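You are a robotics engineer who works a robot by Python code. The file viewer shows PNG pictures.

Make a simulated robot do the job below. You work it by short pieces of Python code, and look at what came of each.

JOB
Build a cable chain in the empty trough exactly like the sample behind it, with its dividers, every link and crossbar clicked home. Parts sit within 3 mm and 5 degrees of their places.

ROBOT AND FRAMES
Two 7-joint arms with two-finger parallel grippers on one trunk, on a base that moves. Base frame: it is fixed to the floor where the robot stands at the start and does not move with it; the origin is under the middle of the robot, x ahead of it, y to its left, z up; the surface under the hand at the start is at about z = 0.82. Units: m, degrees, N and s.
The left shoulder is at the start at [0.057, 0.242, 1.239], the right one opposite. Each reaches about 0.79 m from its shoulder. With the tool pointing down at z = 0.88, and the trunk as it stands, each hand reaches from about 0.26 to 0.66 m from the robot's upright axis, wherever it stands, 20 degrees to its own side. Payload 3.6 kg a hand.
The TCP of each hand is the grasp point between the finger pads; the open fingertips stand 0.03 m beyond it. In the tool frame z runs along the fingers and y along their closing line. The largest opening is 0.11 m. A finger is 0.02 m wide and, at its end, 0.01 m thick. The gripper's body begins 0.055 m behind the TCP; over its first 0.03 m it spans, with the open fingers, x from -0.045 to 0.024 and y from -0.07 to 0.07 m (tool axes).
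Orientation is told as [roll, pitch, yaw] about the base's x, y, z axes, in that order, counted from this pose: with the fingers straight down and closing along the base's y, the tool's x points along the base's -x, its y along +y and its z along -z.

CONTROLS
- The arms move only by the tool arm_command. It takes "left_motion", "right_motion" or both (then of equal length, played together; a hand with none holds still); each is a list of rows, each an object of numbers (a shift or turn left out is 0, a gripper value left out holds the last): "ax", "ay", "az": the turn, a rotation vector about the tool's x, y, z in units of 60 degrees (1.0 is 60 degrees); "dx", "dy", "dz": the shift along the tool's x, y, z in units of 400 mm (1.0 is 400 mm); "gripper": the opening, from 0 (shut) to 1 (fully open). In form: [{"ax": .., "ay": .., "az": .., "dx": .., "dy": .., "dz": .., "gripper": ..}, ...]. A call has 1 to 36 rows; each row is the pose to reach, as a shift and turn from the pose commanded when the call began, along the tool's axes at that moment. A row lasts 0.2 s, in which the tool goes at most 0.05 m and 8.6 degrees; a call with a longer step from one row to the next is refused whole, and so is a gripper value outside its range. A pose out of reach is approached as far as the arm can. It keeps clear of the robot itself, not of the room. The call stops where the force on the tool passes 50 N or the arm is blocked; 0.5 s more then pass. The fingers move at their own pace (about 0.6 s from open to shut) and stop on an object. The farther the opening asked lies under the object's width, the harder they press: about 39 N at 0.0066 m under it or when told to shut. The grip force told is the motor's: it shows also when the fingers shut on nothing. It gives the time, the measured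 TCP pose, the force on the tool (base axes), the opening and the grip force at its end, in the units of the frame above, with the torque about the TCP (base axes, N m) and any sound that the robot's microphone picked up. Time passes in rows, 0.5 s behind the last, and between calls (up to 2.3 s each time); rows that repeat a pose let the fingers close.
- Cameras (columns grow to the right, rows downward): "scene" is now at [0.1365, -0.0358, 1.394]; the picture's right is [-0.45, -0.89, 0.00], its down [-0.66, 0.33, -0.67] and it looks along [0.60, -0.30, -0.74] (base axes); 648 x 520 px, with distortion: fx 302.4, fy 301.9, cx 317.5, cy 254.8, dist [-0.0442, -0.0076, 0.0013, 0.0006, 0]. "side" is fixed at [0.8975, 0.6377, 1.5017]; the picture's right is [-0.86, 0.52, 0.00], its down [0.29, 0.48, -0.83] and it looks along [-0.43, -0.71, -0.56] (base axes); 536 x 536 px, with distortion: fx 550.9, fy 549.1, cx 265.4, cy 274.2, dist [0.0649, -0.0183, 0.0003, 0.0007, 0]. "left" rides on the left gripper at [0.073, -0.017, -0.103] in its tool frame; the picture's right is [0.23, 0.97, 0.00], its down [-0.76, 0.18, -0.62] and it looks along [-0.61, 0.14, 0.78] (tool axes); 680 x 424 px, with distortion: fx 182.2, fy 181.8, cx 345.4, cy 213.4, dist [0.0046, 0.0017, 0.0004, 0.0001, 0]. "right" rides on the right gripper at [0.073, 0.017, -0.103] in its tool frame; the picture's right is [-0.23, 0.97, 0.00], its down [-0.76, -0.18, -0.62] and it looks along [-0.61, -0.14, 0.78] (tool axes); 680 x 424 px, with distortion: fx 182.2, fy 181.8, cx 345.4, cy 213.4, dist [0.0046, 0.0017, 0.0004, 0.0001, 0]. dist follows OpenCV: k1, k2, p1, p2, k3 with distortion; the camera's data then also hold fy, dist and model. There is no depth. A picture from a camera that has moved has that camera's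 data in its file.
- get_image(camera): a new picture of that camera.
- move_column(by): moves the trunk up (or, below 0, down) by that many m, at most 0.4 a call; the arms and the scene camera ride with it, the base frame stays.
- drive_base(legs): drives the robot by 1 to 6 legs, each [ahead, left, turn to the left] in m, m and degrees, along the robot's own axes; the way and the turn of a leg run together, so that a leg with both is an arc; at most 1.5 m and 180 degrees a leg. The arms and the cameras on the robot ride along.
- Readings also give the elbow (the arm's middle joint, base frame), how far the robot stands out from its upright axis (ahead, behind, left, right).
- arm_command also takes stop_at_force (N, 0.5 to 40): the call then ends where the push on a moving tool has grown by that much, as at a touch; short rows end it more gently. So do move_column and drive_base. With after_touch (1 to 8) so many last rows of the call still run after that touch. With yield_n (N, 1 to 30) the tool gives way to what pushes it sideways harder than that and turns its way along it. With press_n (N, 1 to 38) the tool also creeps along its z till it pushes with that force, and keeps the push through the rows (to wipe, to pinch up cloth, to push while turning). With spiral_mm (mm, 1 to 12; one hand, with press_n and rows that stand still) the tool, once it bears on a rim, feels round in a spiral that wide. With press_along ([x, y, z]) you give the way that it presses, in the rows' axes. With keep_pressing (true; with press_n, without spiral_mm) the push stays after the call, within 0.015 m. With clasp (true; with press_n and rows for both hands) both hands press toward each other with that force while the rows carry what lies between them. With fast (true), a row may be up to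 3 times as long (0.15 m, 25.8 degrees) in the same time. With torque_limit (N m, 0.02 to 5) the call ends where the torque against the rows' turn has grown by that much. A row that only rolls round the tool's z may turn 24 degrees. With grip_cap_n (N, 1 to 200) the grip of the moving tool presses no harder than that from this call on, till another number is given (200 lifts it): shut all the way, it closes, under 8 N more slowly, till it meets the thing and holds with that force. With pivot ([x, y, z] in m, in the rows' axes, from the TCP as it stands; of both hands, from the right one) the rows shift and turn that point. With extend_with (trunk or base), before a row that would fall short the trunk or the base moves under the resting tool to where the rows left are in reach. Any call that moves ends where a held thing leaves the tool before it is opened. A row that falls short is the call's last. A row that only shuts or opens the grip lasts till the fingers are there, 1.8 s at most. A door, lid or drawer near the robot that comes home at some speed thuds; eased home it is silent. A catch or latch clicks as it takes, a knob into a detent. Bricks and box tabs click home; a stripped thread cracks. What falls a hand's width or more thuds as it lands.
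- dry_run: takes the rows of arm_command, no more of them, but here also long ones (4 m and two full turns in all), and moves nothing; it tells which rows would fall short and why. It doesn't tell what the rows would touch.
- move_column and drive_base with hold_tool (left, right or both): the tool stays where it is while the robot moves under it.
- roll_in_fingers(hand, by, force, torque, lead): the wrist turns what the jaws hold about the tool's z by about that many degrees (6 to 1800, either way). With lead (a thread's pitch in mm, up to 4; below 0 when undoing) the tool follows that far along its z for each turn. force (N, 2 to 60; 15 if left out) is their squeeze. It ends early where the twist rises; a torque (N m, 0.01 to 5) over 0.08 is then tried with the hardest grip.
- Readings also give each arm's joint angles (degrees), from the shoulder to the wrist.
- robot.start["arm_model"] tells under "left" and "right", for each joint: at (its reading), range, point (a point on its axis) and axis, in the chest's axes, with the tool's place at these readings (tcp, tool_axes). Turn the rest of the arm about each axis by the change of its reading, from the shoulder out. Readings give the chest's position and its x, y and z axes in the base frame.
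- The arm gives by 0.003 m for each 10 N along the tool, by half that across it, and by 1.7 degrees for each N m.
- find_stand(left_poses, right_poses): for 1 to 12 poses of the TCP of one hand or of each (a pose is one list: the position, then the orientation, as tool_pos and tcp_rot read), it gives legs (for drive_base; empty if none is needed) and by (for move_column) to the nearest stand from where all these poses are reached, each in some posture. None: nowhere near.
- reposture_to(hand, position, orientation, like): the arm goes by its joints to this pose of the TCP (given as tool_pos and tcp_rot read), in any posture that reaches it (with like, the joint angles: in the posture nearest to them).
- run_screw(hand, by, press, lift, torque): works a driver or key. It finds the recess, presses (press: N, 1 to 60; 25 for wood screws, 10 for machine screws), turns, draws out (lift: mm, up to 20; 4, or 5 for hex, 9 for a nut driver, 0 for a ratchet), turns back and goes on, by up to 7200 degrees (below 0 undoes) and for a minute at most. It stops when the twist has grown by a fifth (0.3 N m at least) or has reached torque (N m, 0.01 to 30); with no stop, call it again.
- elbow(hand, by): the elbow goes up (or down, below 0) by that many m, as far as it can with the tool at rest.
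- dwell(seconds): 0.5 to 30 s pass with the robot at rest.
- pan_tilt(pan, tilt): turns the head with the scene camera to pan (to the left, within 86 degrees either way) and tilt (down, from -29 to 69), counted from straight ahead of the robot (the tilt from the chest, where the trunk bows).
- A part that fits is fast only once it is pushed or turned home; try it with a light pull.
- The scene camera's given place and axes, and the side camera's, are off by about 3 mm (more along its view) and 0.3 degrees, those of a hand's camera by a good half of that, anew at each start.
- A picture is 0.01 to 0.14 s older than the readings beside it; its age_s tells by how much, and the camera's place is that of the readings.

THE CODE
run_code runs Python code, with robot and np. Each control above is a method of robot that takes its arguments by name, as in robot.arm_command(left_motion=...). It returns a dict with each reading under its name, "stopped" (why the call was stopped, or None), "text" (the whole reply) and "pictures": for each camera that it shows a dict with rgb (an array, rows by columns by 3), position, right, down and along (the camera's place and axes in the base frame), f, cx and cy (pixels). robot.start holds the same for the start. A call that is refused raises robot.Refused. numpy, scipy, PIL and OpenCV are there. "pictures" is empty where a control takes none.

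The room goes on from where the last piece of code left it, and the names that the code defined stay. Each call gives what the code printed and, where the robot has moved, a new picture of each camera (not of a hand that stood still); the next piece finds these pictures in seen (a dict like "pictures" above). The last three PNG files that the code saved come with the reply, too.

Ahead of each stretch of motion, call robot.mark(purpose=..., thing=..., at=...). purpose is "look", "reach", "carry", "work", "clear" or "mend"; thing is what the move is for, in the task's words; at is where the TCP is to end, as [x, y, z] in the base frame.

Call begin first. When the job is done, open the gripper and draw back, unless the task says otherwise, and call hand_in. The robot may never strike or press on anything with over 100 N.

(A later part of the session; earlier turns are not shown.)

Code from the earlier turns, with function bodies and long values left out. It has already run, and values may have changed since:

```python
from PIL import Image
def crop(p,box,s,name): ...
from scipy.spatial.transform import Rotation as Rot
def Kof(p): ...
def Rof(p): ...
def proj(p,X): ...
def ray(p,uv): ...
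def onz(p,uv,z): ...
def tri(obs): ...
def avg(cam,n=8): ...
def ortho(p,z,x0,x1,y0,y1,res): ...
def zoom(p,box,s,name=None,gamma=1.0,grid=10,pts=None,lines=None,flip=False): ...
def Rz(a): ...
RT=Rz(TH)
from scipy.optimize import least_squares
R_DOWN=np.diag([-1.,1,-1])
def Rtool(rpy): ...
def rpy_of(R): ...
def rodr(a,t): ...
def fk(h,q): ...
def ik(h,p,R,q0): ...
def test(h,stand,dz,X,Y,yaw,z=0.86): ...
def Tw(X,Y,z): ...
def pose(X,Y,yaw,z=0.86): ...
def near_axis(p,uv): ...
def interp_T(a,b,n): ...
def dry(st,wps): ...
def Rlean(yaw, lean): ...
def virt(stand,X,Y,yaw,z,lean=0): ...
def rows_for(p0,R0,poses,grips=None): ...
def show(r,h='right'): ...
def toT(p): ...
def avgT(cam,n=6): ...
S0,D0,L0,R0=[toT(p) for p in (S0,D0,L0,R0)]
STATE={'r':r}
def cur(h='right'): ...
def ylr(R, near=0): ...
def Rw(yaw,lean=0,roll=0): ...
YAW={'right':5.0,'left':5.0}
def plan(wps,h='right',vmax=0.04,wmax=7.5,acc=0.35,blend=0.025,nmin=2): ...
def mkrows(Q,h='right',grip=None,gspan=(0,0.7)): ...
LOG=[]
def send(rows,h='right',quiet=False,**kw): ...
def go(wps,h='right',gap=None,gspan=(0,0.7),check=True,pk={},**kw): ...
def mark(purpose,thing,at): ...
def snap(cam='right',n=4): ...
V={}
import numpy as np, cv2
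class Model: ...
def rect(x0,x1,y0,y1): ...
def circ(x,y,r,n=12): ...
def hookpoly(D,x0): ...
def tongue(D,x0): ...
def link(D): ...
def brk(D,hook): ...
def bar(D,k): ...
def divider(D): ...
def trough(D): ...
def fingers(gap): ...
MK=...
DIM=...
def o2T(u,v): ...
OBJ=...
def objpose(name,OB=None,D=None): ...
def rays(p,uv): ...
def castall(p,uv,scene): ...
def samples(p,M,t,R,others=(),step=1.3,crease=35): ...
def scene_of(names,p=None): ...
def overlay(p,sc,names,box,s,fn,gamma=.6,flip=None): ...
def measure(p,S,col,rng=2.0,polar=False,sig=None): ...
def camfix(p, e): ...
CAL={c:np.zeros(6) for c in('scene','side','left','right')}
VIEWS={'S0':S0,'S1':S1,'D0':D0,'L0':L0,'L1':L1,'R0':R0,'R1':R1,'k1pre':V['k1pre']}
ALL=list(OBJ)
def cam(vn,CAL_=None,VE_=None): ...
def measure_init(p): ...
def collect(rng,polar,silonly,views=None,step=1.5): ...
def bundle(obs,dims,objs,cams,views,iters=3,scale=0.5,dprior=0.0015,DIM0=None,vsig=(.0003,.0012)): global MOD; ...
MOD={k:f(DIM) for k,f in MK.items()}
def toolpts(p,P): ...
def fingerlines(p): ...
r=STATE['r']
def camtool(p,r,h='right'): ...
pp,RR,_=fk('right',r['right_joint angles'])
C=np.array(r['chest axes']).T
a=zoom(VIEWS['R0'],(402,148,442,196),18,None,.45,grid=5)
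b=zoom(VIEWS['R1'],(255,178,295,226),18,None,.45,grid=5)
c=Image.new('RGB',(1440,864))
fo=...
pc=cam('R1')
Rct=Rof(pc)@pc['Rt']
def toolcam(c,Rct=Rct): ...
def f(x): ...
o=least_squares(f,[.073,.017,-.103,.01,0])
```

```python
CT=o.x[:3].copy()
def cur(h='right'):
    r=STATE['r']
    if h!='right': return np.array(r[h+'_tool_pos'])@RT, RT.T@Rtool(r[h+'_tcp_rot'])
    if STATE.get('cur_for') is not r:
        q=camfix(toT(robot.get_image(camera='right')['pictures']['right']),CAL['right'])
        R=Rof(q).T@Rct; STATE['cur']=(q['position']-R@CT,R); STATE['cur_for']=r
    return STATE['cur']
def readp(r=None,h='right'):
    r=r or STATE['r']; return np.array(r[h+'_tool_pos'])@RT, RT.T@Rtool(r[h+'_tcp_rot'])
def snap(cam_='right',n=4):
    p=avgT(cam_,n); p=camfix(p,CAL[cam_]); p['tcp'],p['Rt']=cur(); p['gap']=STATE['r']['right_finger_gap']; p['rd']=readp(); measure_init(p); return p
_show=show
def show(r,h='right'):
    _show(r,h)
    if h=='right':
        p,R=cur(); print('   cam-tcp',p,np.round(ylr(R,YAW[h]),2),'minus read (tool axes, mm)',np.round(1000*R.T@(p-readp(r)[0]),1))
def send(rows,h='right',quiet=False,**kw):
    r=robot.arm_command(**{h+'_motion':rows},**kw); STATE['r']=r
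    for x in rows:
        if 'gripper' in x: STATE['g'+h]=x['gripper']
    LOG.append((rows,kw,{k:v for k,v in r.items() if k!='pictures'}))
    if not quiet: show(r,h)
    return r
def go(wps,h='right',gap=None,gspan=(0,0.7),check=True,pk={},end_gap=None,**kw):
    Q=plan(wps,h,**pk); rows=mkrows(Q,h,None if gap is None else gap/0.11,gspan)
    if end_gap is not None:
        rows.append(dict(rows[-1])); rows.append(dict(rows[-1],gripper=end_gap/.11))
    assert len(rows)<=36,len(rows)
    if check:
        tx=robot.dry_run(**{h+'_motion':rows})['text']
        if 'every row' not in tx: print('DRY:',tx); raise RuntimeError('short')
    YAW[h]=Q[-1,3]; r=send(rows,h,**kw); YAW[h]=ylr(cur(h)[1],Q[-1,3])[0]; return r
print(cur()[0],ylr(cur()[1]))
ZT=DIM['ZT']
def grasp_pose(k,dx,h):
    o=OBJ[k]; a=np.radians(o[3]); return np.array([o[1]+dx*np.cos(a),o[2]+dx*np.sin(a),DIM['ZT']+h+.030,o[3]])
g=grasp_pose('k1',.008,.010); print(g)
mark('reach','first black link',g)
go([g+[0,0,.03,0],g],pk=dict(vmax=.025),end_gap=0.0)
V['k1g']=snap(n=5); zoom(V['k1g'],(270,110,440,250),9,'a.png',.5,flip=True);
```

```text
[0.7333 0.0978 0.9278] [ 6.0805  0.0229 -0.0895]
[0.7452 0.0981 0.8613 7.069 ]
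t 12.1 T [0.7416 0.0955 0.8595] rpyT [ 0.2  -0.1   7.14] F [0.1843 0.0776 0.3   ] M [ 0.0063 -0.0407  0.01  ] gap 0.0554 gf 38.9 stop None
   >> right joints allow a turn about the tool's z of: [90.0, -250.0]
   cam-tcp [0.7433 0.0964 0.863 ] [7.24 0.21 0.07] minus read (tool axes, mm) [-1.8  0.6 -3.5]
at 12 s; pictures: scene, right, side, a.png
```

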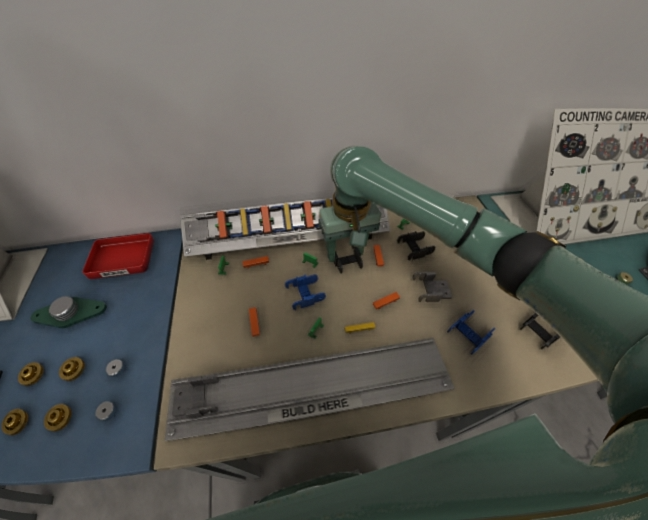

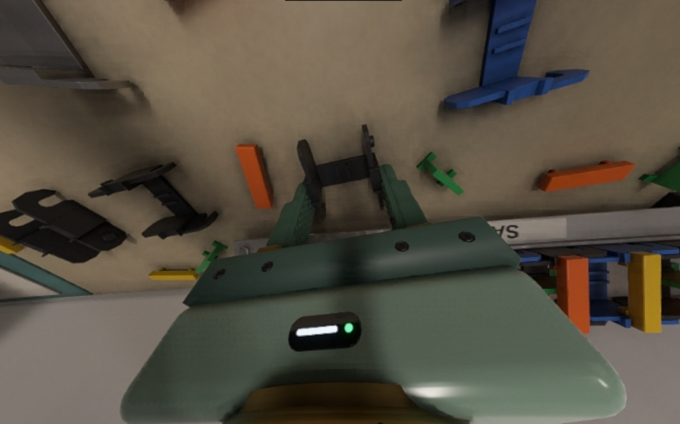

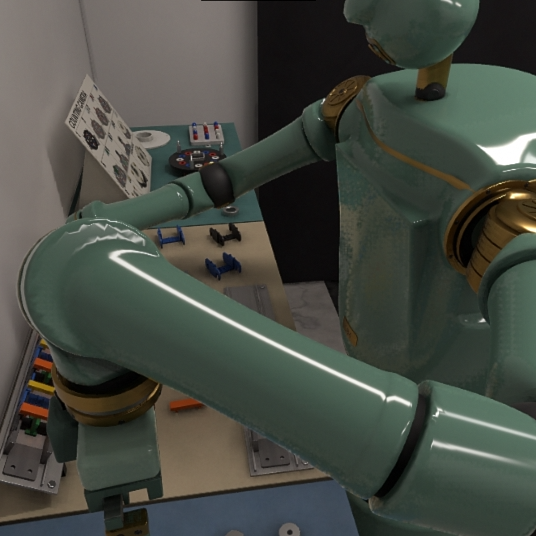

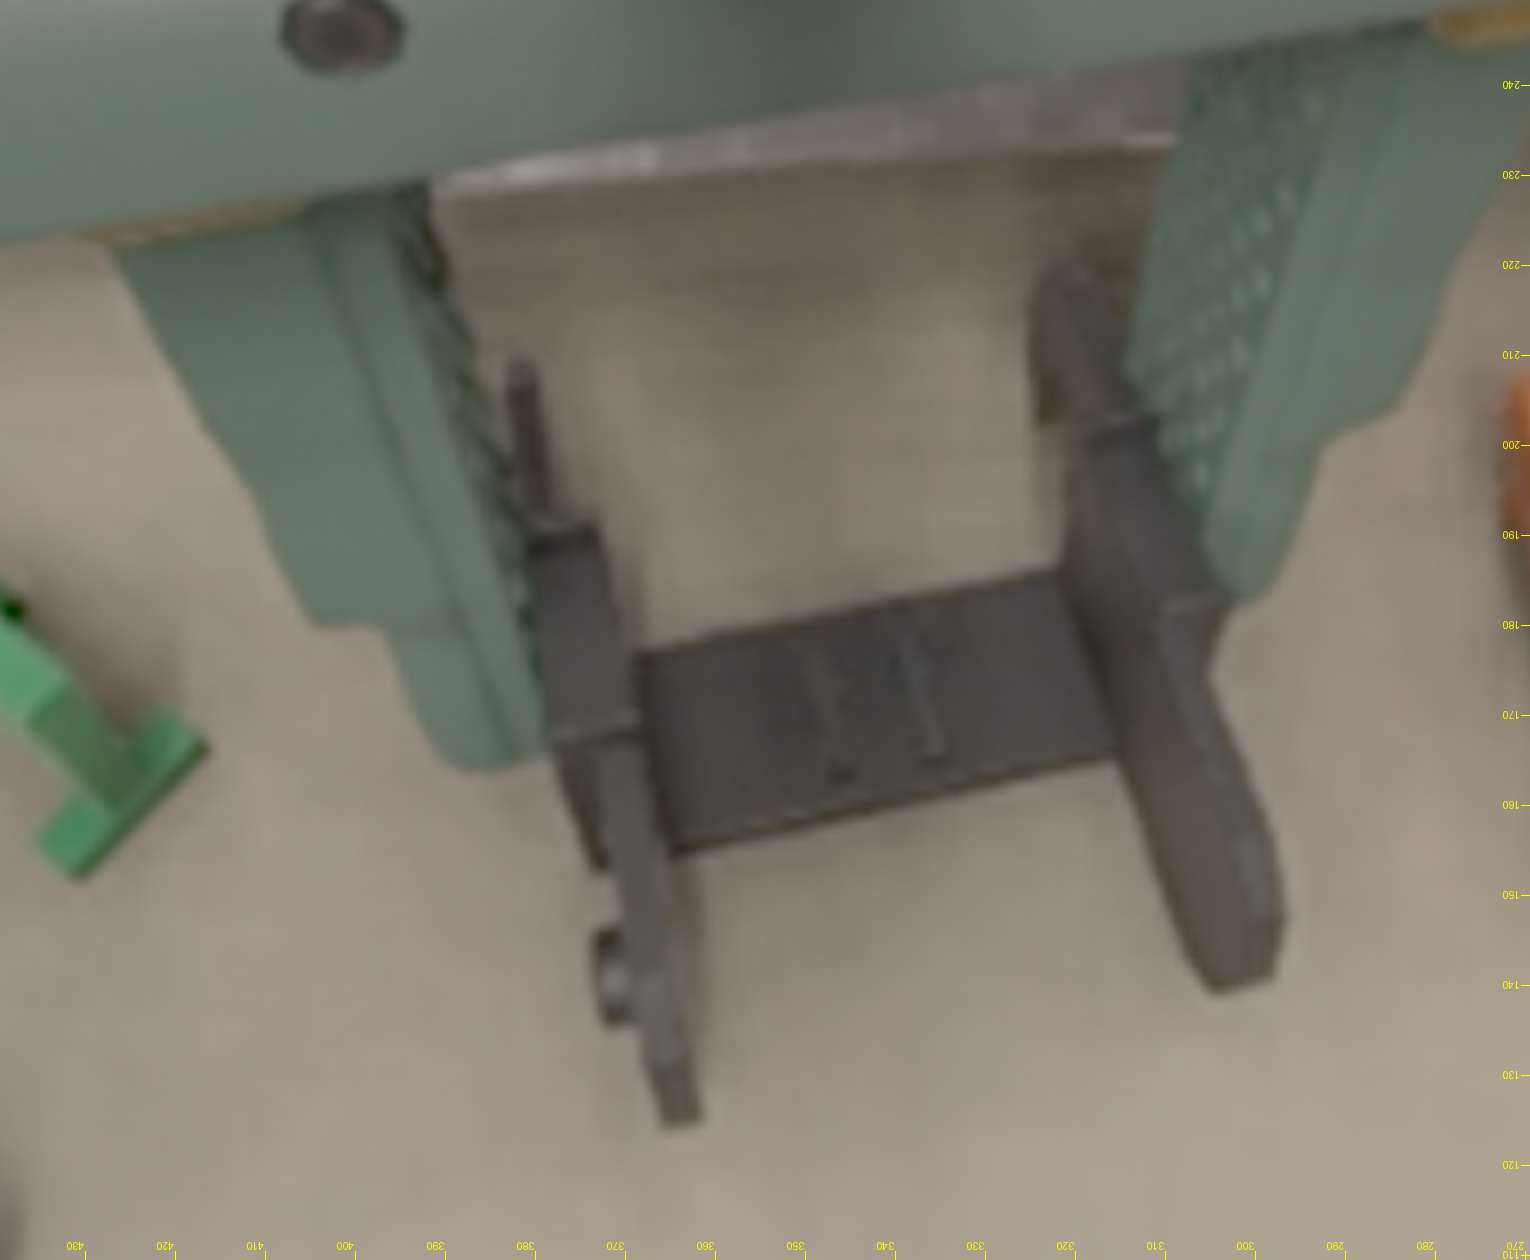

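```python
POSE={}   # full poses of parts that have been moved
def objpose(name,OB=None,D=None):
    if name in POSE: return POSE[name]
    OB=OB or OBJ; D=D or DIM; o=OB['fix' if name=='trough' else name]
    z=D['ZT']+(D['Th'] if name in('fix','trough') else 0)
    return np.array([o[1],o[2],z]),Rz(o[3])
def fingers(gap):
    pr=[('z',rect(-.045,.0245,-.062,.062),-.13,-.0535)]
    for s in(1,-1):
        g=gap/2+.0004; pr.append(('x',[(s*(g-.0002),.0305),(s*(g+.0105),.0305),(s*(g+.0115),.009),(s*(g+.018),.006),(s*(g+.019),-.06),(s*(g-.0002),-.06)],-.0102,.0102))
    return Model(pr)
def getobs(p,sc,names,rng,step=1.3,silonly=False,polar=True):
    obs=[]
    for k in names:
        others=[(j,v) for j,v in sc.items() if j!=k]
        S=samples(p,*sc[k],[v for j,v in others],step=step)
        if S is None or len(S['u'])<4: continue
        off,w=measure(p,S,k[0],rng,polar=False)
        if polar:
            off2,w2=measure(p,S,k[0],rng,polar=True)
            bg=np.maximum(S['I1'],S['I2']); nm=np.array(['']+[j for j,v in others]+[''])
            plain=S['sil']&((np.minimum(S['I1'],S['I2'])<0)|((nm[bg]=='trough')&(k[0] not in'ef')))
            off=np.where(plain,off2,off); w=np.where(plain,w2,w)
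        m=(w>0.05)&(S['sil'] if silonly else True)
        if m.sum()<3: continue
        obs.append(dict(k=k,X=S['X'][m],n=S['n'][m],t=(S['u']+off[:,None]*S['n'])[m],w=np.sqrt(w[m])*np.where(S['sil'][m],1,.6)))
    return obs
def rigid_fit(p,sc,names,center,Rax,sig,rngs=(4,2.5,1.5,1.2),step=1.3,verbose=True):
    # moves the named objects together; parameters: shift and turn about center, in axes Rax
    x=np.zeros(6); sig=np.array(sig,float)*np.array([1e-3]*3+[np.pi/180]*3)
    def tf(x): R=Rax@Rot.from_rotvec(x[3:]).as_matrix()@Rax.T; return R,center+Rax@x[:3]-R@center
    for rng in rngs:
        R,t=tf(x); s2={k:((v[0],R@v[1]+t,R@v[2]) if k in names else v) for k,v in sc.items()}
        obs=getobs(p,s2,names,rng,step,silonly=rng>3)
        X=(np.concatenate([o['X'] for o in obs])-t)@R; n=np.concatenate([o['n'] for o in obs]); tg=np.concatenate([o['t'] for o in obs]); w0=np.concatenate([o['w'] for o in obs])
        def res(x): R,t=tf(x); return ((proj(p,X@R.T+t)-tg)*n).sum(1)
        for it in range(4):
            r=res(x); J=np.stack([(res(x+1e-6*e)-r)/1e-6 for e in np.eye(6)],1); w=w0/np.sqrt(1+(r/(rng/4))**2)/0.8
            A=np.r_[J*w[:,None],np.diag(1/sig)]; x=x+np.linalg.lstsq(A,-np.r_[r*w,x/sig],rcond=None)[0]
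    sd=np.sqrt(np.diag(np.linalg.inv(A.T@A))); u=np.array([1e3]*3+[180/np.pi]*3)
    if verbose: print('  fit',names if len(names)<4 else len(names),'n',len(r),'med',round(np.median(np.abs(r)),2),'x',np.round(x*u,2),'sd',np.round(sd*u,2))
    return tf(x)
def localize(p,names,sc=None,sig=(1.5,1.5,1.5,.25,.25,.25),**kw):
    sc=sc or scene_of(ALL,p); R,t=rigid_fit(p,sc,names,p['tcp'],np.eye(3),sig,**kw)
    q=dict(p); q['position']=R.T@(p['position']-t); q['tcp']=R.T@(p['tcp']-t); q['Rt']=R.T@p['Rt']
    for k in('right','down','along'): q[k]=R.T@p[k]
    return q
def tool_from_cam(p):
    q=dict(p); q['Rt']=Rof(p).T@Rct; q['tcp']=p['position']-q['Rt']@CT; return q
pa=tool_from_cam(cam('k1pre'))
pb=localize(V['k1g'],['b1','g2','o4','k2','k3','o1','end','g1'])
print('pre',pa['tcp'],ylr(pa['Rt'])); print('now',pb['tcp'],ylr(pb['Rt']))
def fit_part(p,k,pose0,sig,sc=None,**kw):
    sc=dict(sc or scene_of(ALL,p)); sc[k]=(MOD[OBJ[k][0]],)+tuple(pose0)
    R,t=rigid_fit(p,sc,[k],pose0[0],pose0[1],sig,**kw); return R@pose0[0]+t,R@pose0[1]
def inhand(p,pose): return p['Rt'].T@(pose[0]-p['tcp']),p['Rt'].T@pose[1]
def pr_in(ih): print('  in hand (mm)',np.round(ih[0]*1000,2),'rot',np.round(Rot.from_matrix(R_DOWN@ih[1]).as_euler('xyz',degrees=True),2))
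ps=fit_part(pb,'k1',objpose('k1'),(3,3,3,2,2,2)); IH=inhand(pb,ps); pr_in(IH); print(ps[0])
sc=scene_of(ALL,pb); sc['k1']=(MOD['link'],)+ps
overlay(pb,sc,ALL,(220,0,640,260),3.7,'a.png'); overlay(pb,sc,['k1'],(280,115,400,230),10,'b.png');
```

```text
fit 8 n 3289 med 0.25 x [-0.03 -1.07  0.82 -0.02 -0.11  0.11] sd [0.03 0.05 0.04 0.01 0.04 0.01]
pre [0.7331 0.0973 0.9277] [ 6.0772 -0.0281 -0.1486]
now [0.7433 0.0974 0.8622] [7.1225 0.097  0.1044]
  fit ['k1'] n 566 med 0.25 x [-1.02 -0.63  0.55 -0.06 -0.14 -0.03] sd [0.14 0.11 0.29 0.32 0.43 0.14]
  in hand (mm) [ 7.09 -0.3  40.3 ] rot [-0.16 -0.04 -0.08]
[0.7364 0.0963 0.8218]
at 12 s; pictures: a.png, b.png
```

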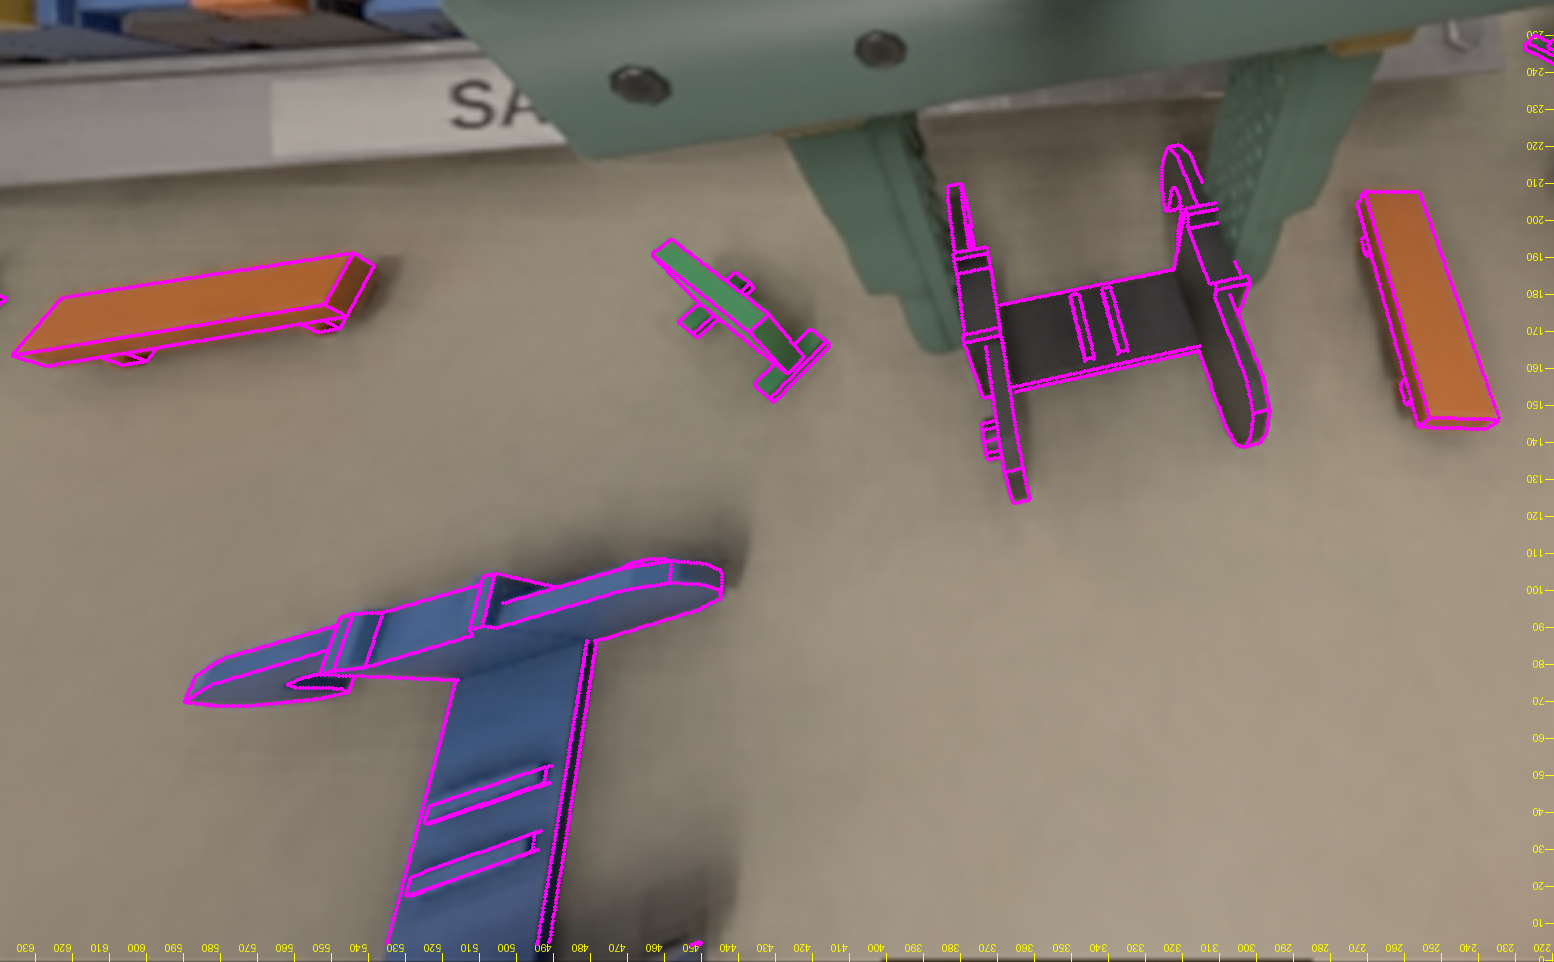

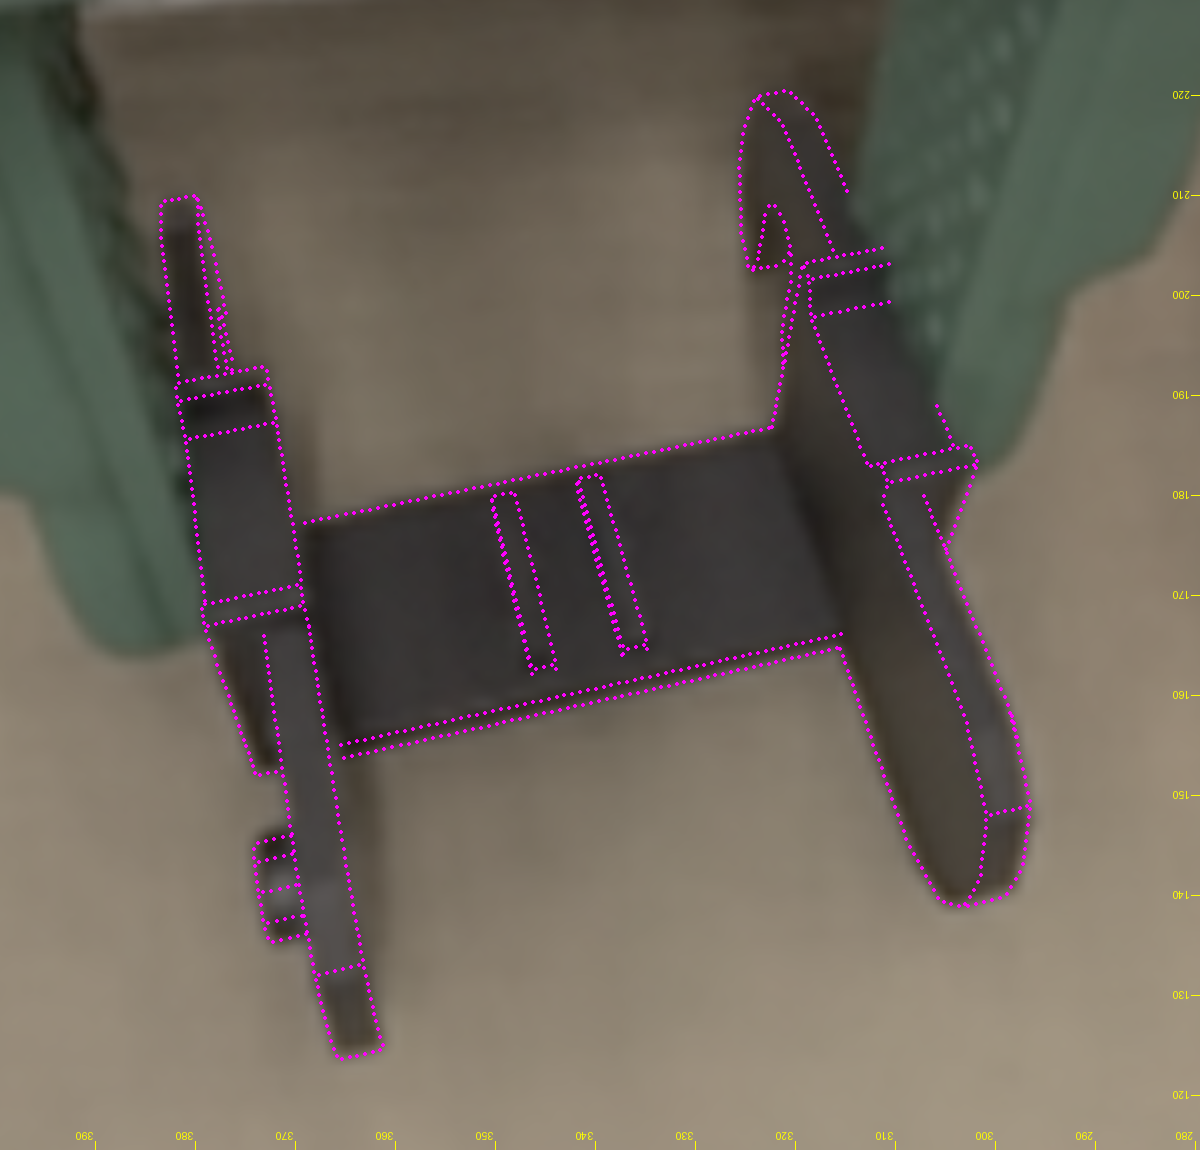

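```python
OFF={'d':pb['Rt'].T@(pb['tcp']-pb['rd'][0]),'R':pb['rd'][1].T@pb['Rt']}   # seen pose minus read pose, in tool axes
print(OFF['d']*1000,Rot.from_matrix(OFF['R']).as_rotvec(degrees=True))
OFF['w']=np.array([0,0,0.])
def cur(h='right'):
    p,R=readp(None,h)
    if h!='right': return p,R
    if STATE.get('loc_for') is STATE['r']: return STATE['loc']
    return p+R@OFF['d']+OFF['w'],R@OFF['R']
def setloc(p):
    STATE['loc']=(p['tcp'],p['Rt']); STATE['loc_for']=STATE['r']; a,R=readp()
    OFF['w']=p['tcp']-(a+R@OFF['d']); print('  located',p['tcp'],np.round(ylr(p['Rt'],YAW['right']),2),'offw',np.round(OFF['w']*1000,2))
def snap(cam_='right',n=4):
    p=avgT(cam_,n)
    if cam_=='right':
        t,R=cur(); p['position']=t+R@CT; p['right'],p['down'],p['along']=Rct@R.T
    else: p=camfix(p,CAL[cam_])
    p['tcp'],p['Rt']=cur(); p['gap']=STATE['r']['right_finger_gap']; p['rd']=readp(); measure_init(p); return p
def show(r,h='right'):
    _show(r,h)
    if h=='right': p,R=cur(); print('   est',p,np.round(ylr(R,YAW[h]),2))
OFF['R']=np.eye(3)
setloc(pb)
def slot_pose(i,z=0):
    t,R=objpose('fix'); return t+R@np.array([-DIM['P']*i,0,z]),R
def tcp_for(pose,IH,near=90):
    R=pose[1]@IH[1].T; return np.r_[pose[0]-R@IH[0],ylr(R,near)]
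IH=(np.array([.0068,-.0002,.0407]),R_DOWN.copy())
tgt=tcp_for(slot_pose(1),IH); hov=tgt+[0,0,.032,0,0,0]; print(tgt)
mark('carry','first black link',tgt)
c=cur()[0]
go([(c[0]-.003,c[1]+.003,.915,8),(.515,.33,.925,86),hov],pk=dict(blend=.04))
V['h1']=snap(n=5); p=V['h1']; del OBJ['k1'][4:]
def held(p,IH): return p['tcp']+p['Rt']@IH[0],p['Rt']@IH[1]
POSE['k1']=held(p,IH); sc=scene_of(ALL,p)
overlay(p,sc,['k1','fix','trough'],(250,60,450,250),7,'a.png'); zoom(p,(270,110,420,240),10,'b.png',.6,flip=True);
```

```text
[-1.9654  1.6878 -2.6485] [0.0956 0.003  0.0162]
  located [0.7433 0.0974 0.8622] [7.12 0.1  0.1 ] offw [ 0.  0. -0.]
[ 0.4934  0.3568  0.8653 90.1754 -0.      0.    ]
t 16.3 T [0.4915 0.3524 0.8915] rpyT [-0.1   0.2  90.24] F [ 0.0922  0.0388 -0.1   ] M [ 0.0262 -0.0107 -0.03  ] gap 0.0554 gf 39.1 stop None
   >> right joints allow a turn about the tool's z of: [120.0, -240.0]
   est [0.4898 0.3544 0.8941] [90.24 -0.2  -0.1 ]
at 16 s; pictures: scene, right, side, a.png, b.png
```

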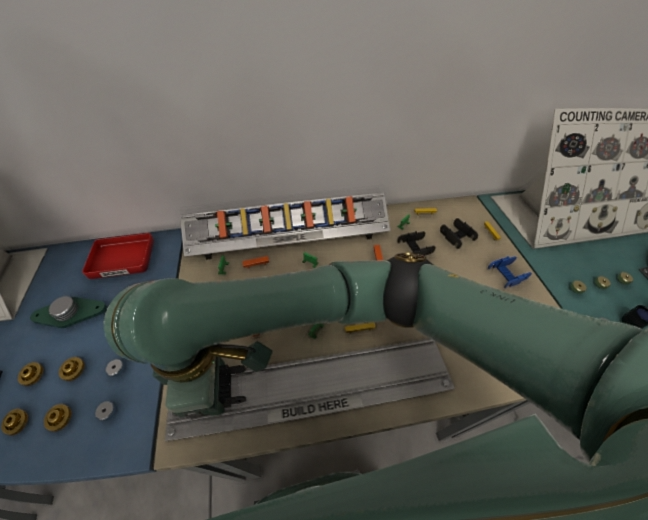

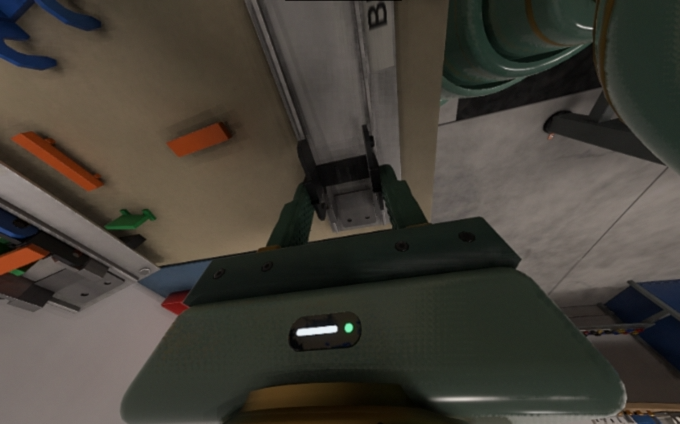

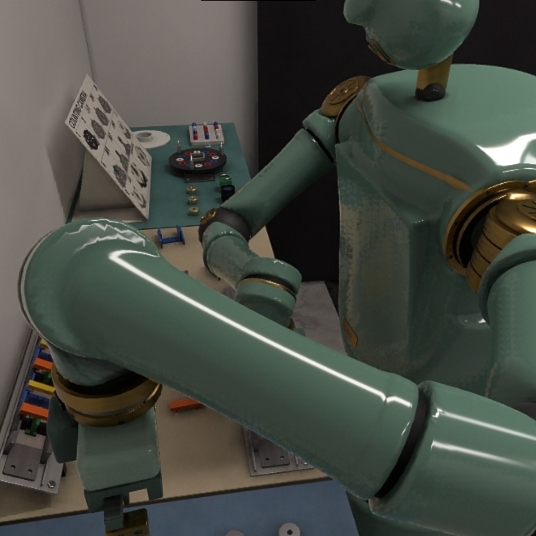

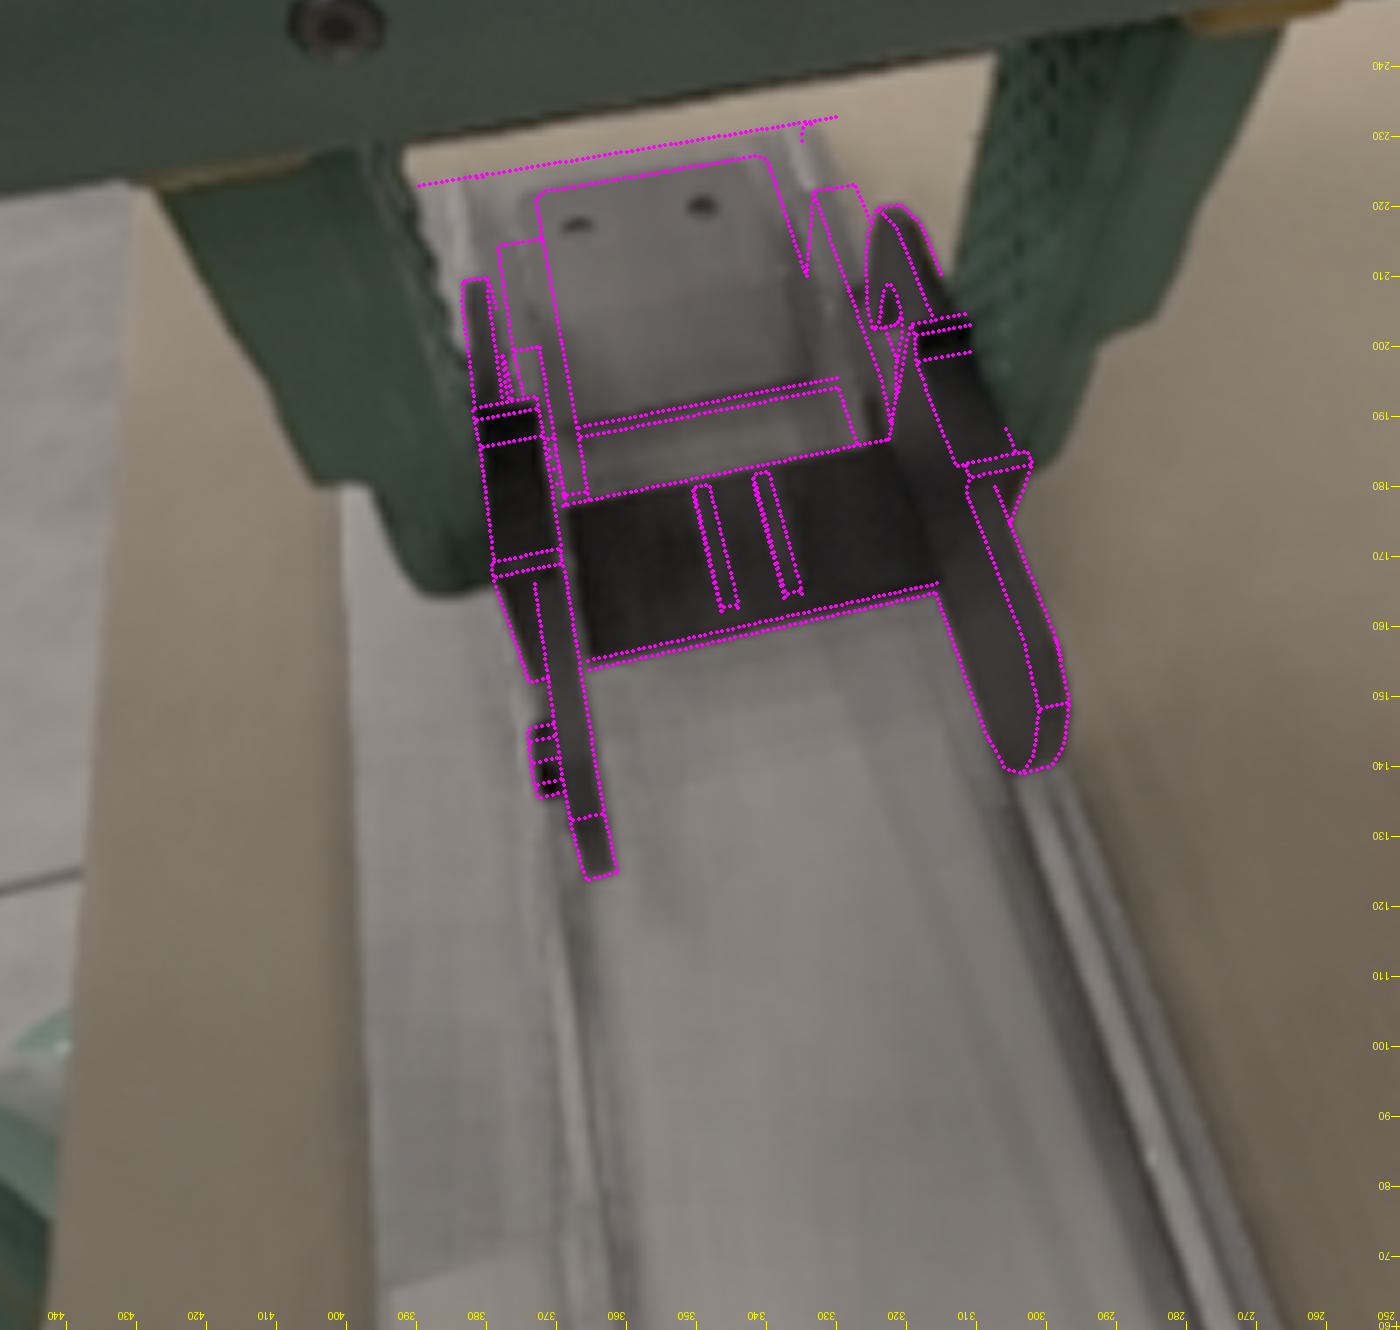

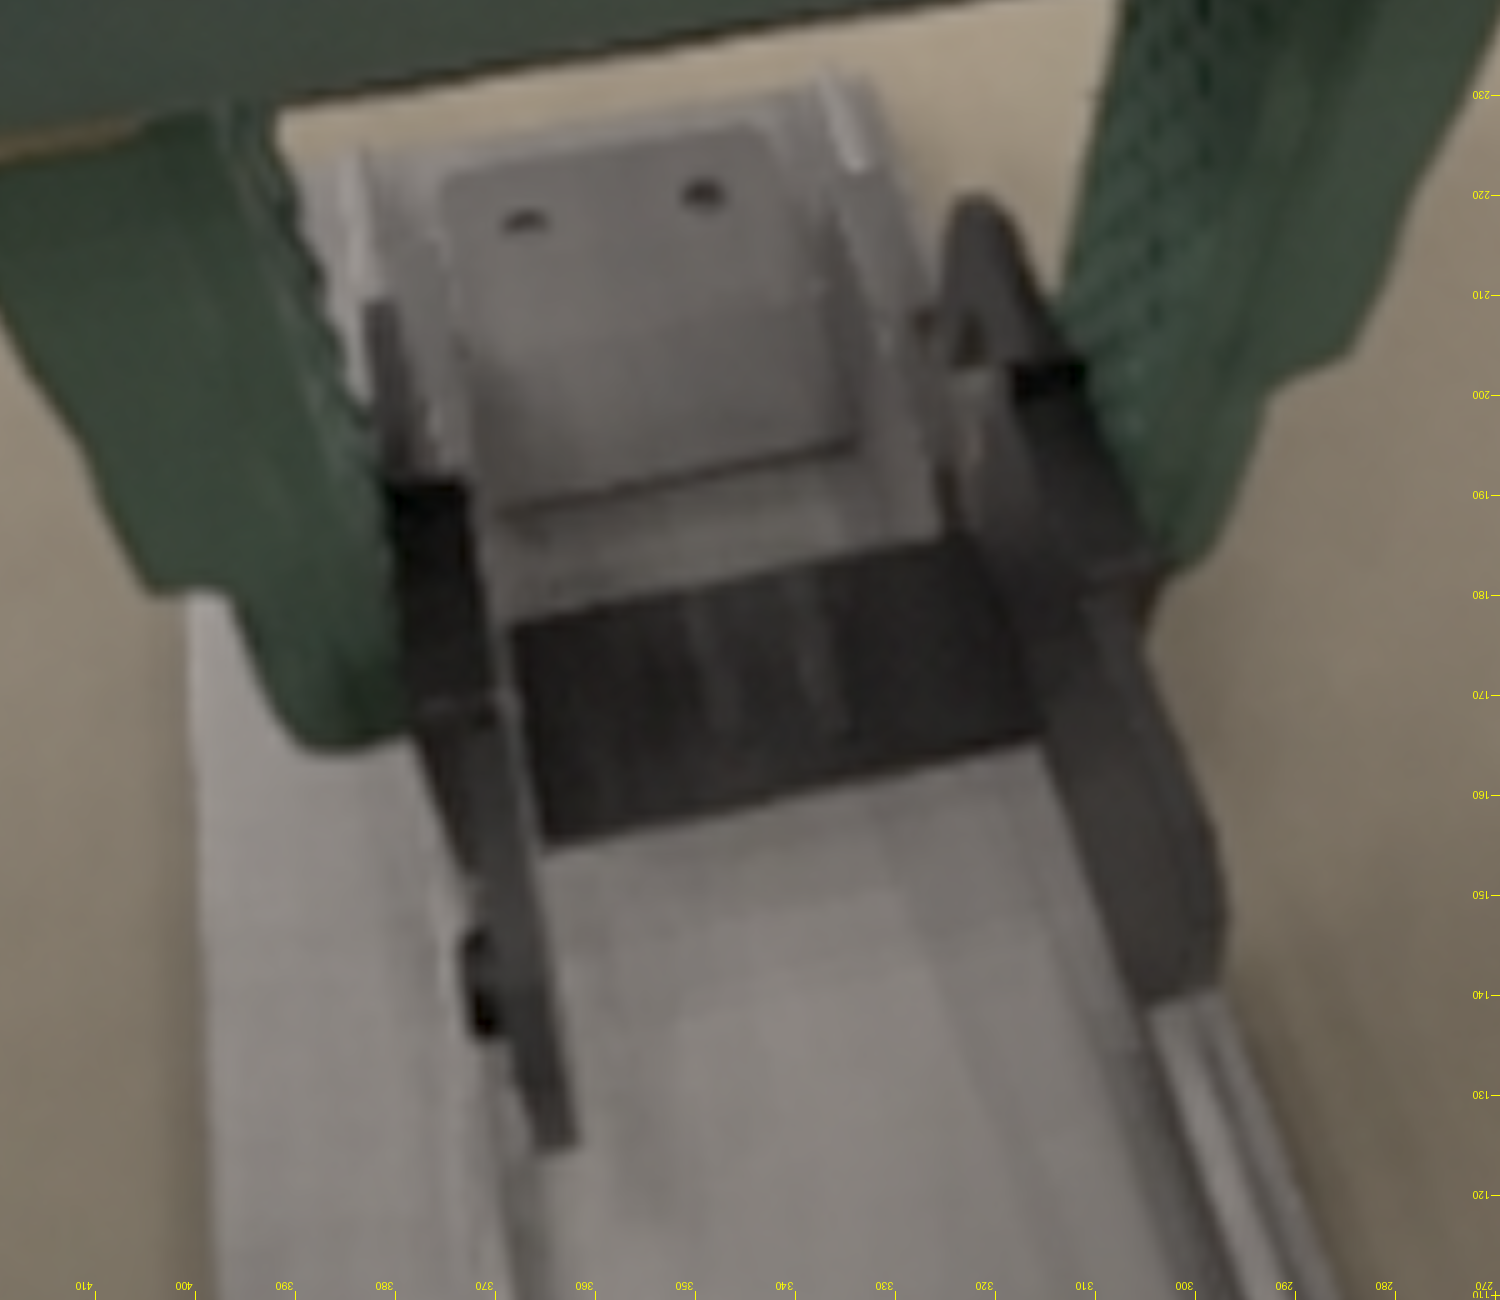

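```python
def longrect(x0,x1,y0,y1,n=12):
    xs=np.linspace(x0,x1,n+1); return [(x,y0) for x in xs]+[(x,y1) for x in xs[::-1]]
def trough(D):
    pr=[('z',longrect(-D['TL'],D['T0'],-D['Tf'],D['Tn']),-D['Th'],0)]
    for s in(1,-1): pr.append(('z',longrect(-D['RL'],D['R0'],s*D['Ri'],s*D['Ro']),-1e-4,D['Rh']))
    return Model(pr)
MK['trough']=trough; MOD={k:f(DIM) for k,f in MK.items()}
p=V['h1']
q=localize(p,['o2','o1','g1','b1'],sig=(3,3,3,.3,.3,.3)); print(q['tcp'],ylr(q['Rt'],90))
POSE['k1']=held(q,IH); sc=scene_of(ALL,q)
overlay(q,sc,['fix','trough'],(230,0,460,240),6,'a.png'); overlay(q,sc,ALL,(0,0,260,260),5,'b.png');
zoom(q,(230,0,460,140),6.5,'c.png',.7,flip=True);
```

```text
fit 4 n 851 med 0.27 x [-2.98  0.11 -1.31  0.2  -0.12  0.14] sd [0.17 0.23 0.49 0.09 0.08 0.05]
[0.4927 0.3542 0.8954] [90.0989 -0.4023  0.0223]
at 16 s; pictures: a.png, b.png, c.png
```

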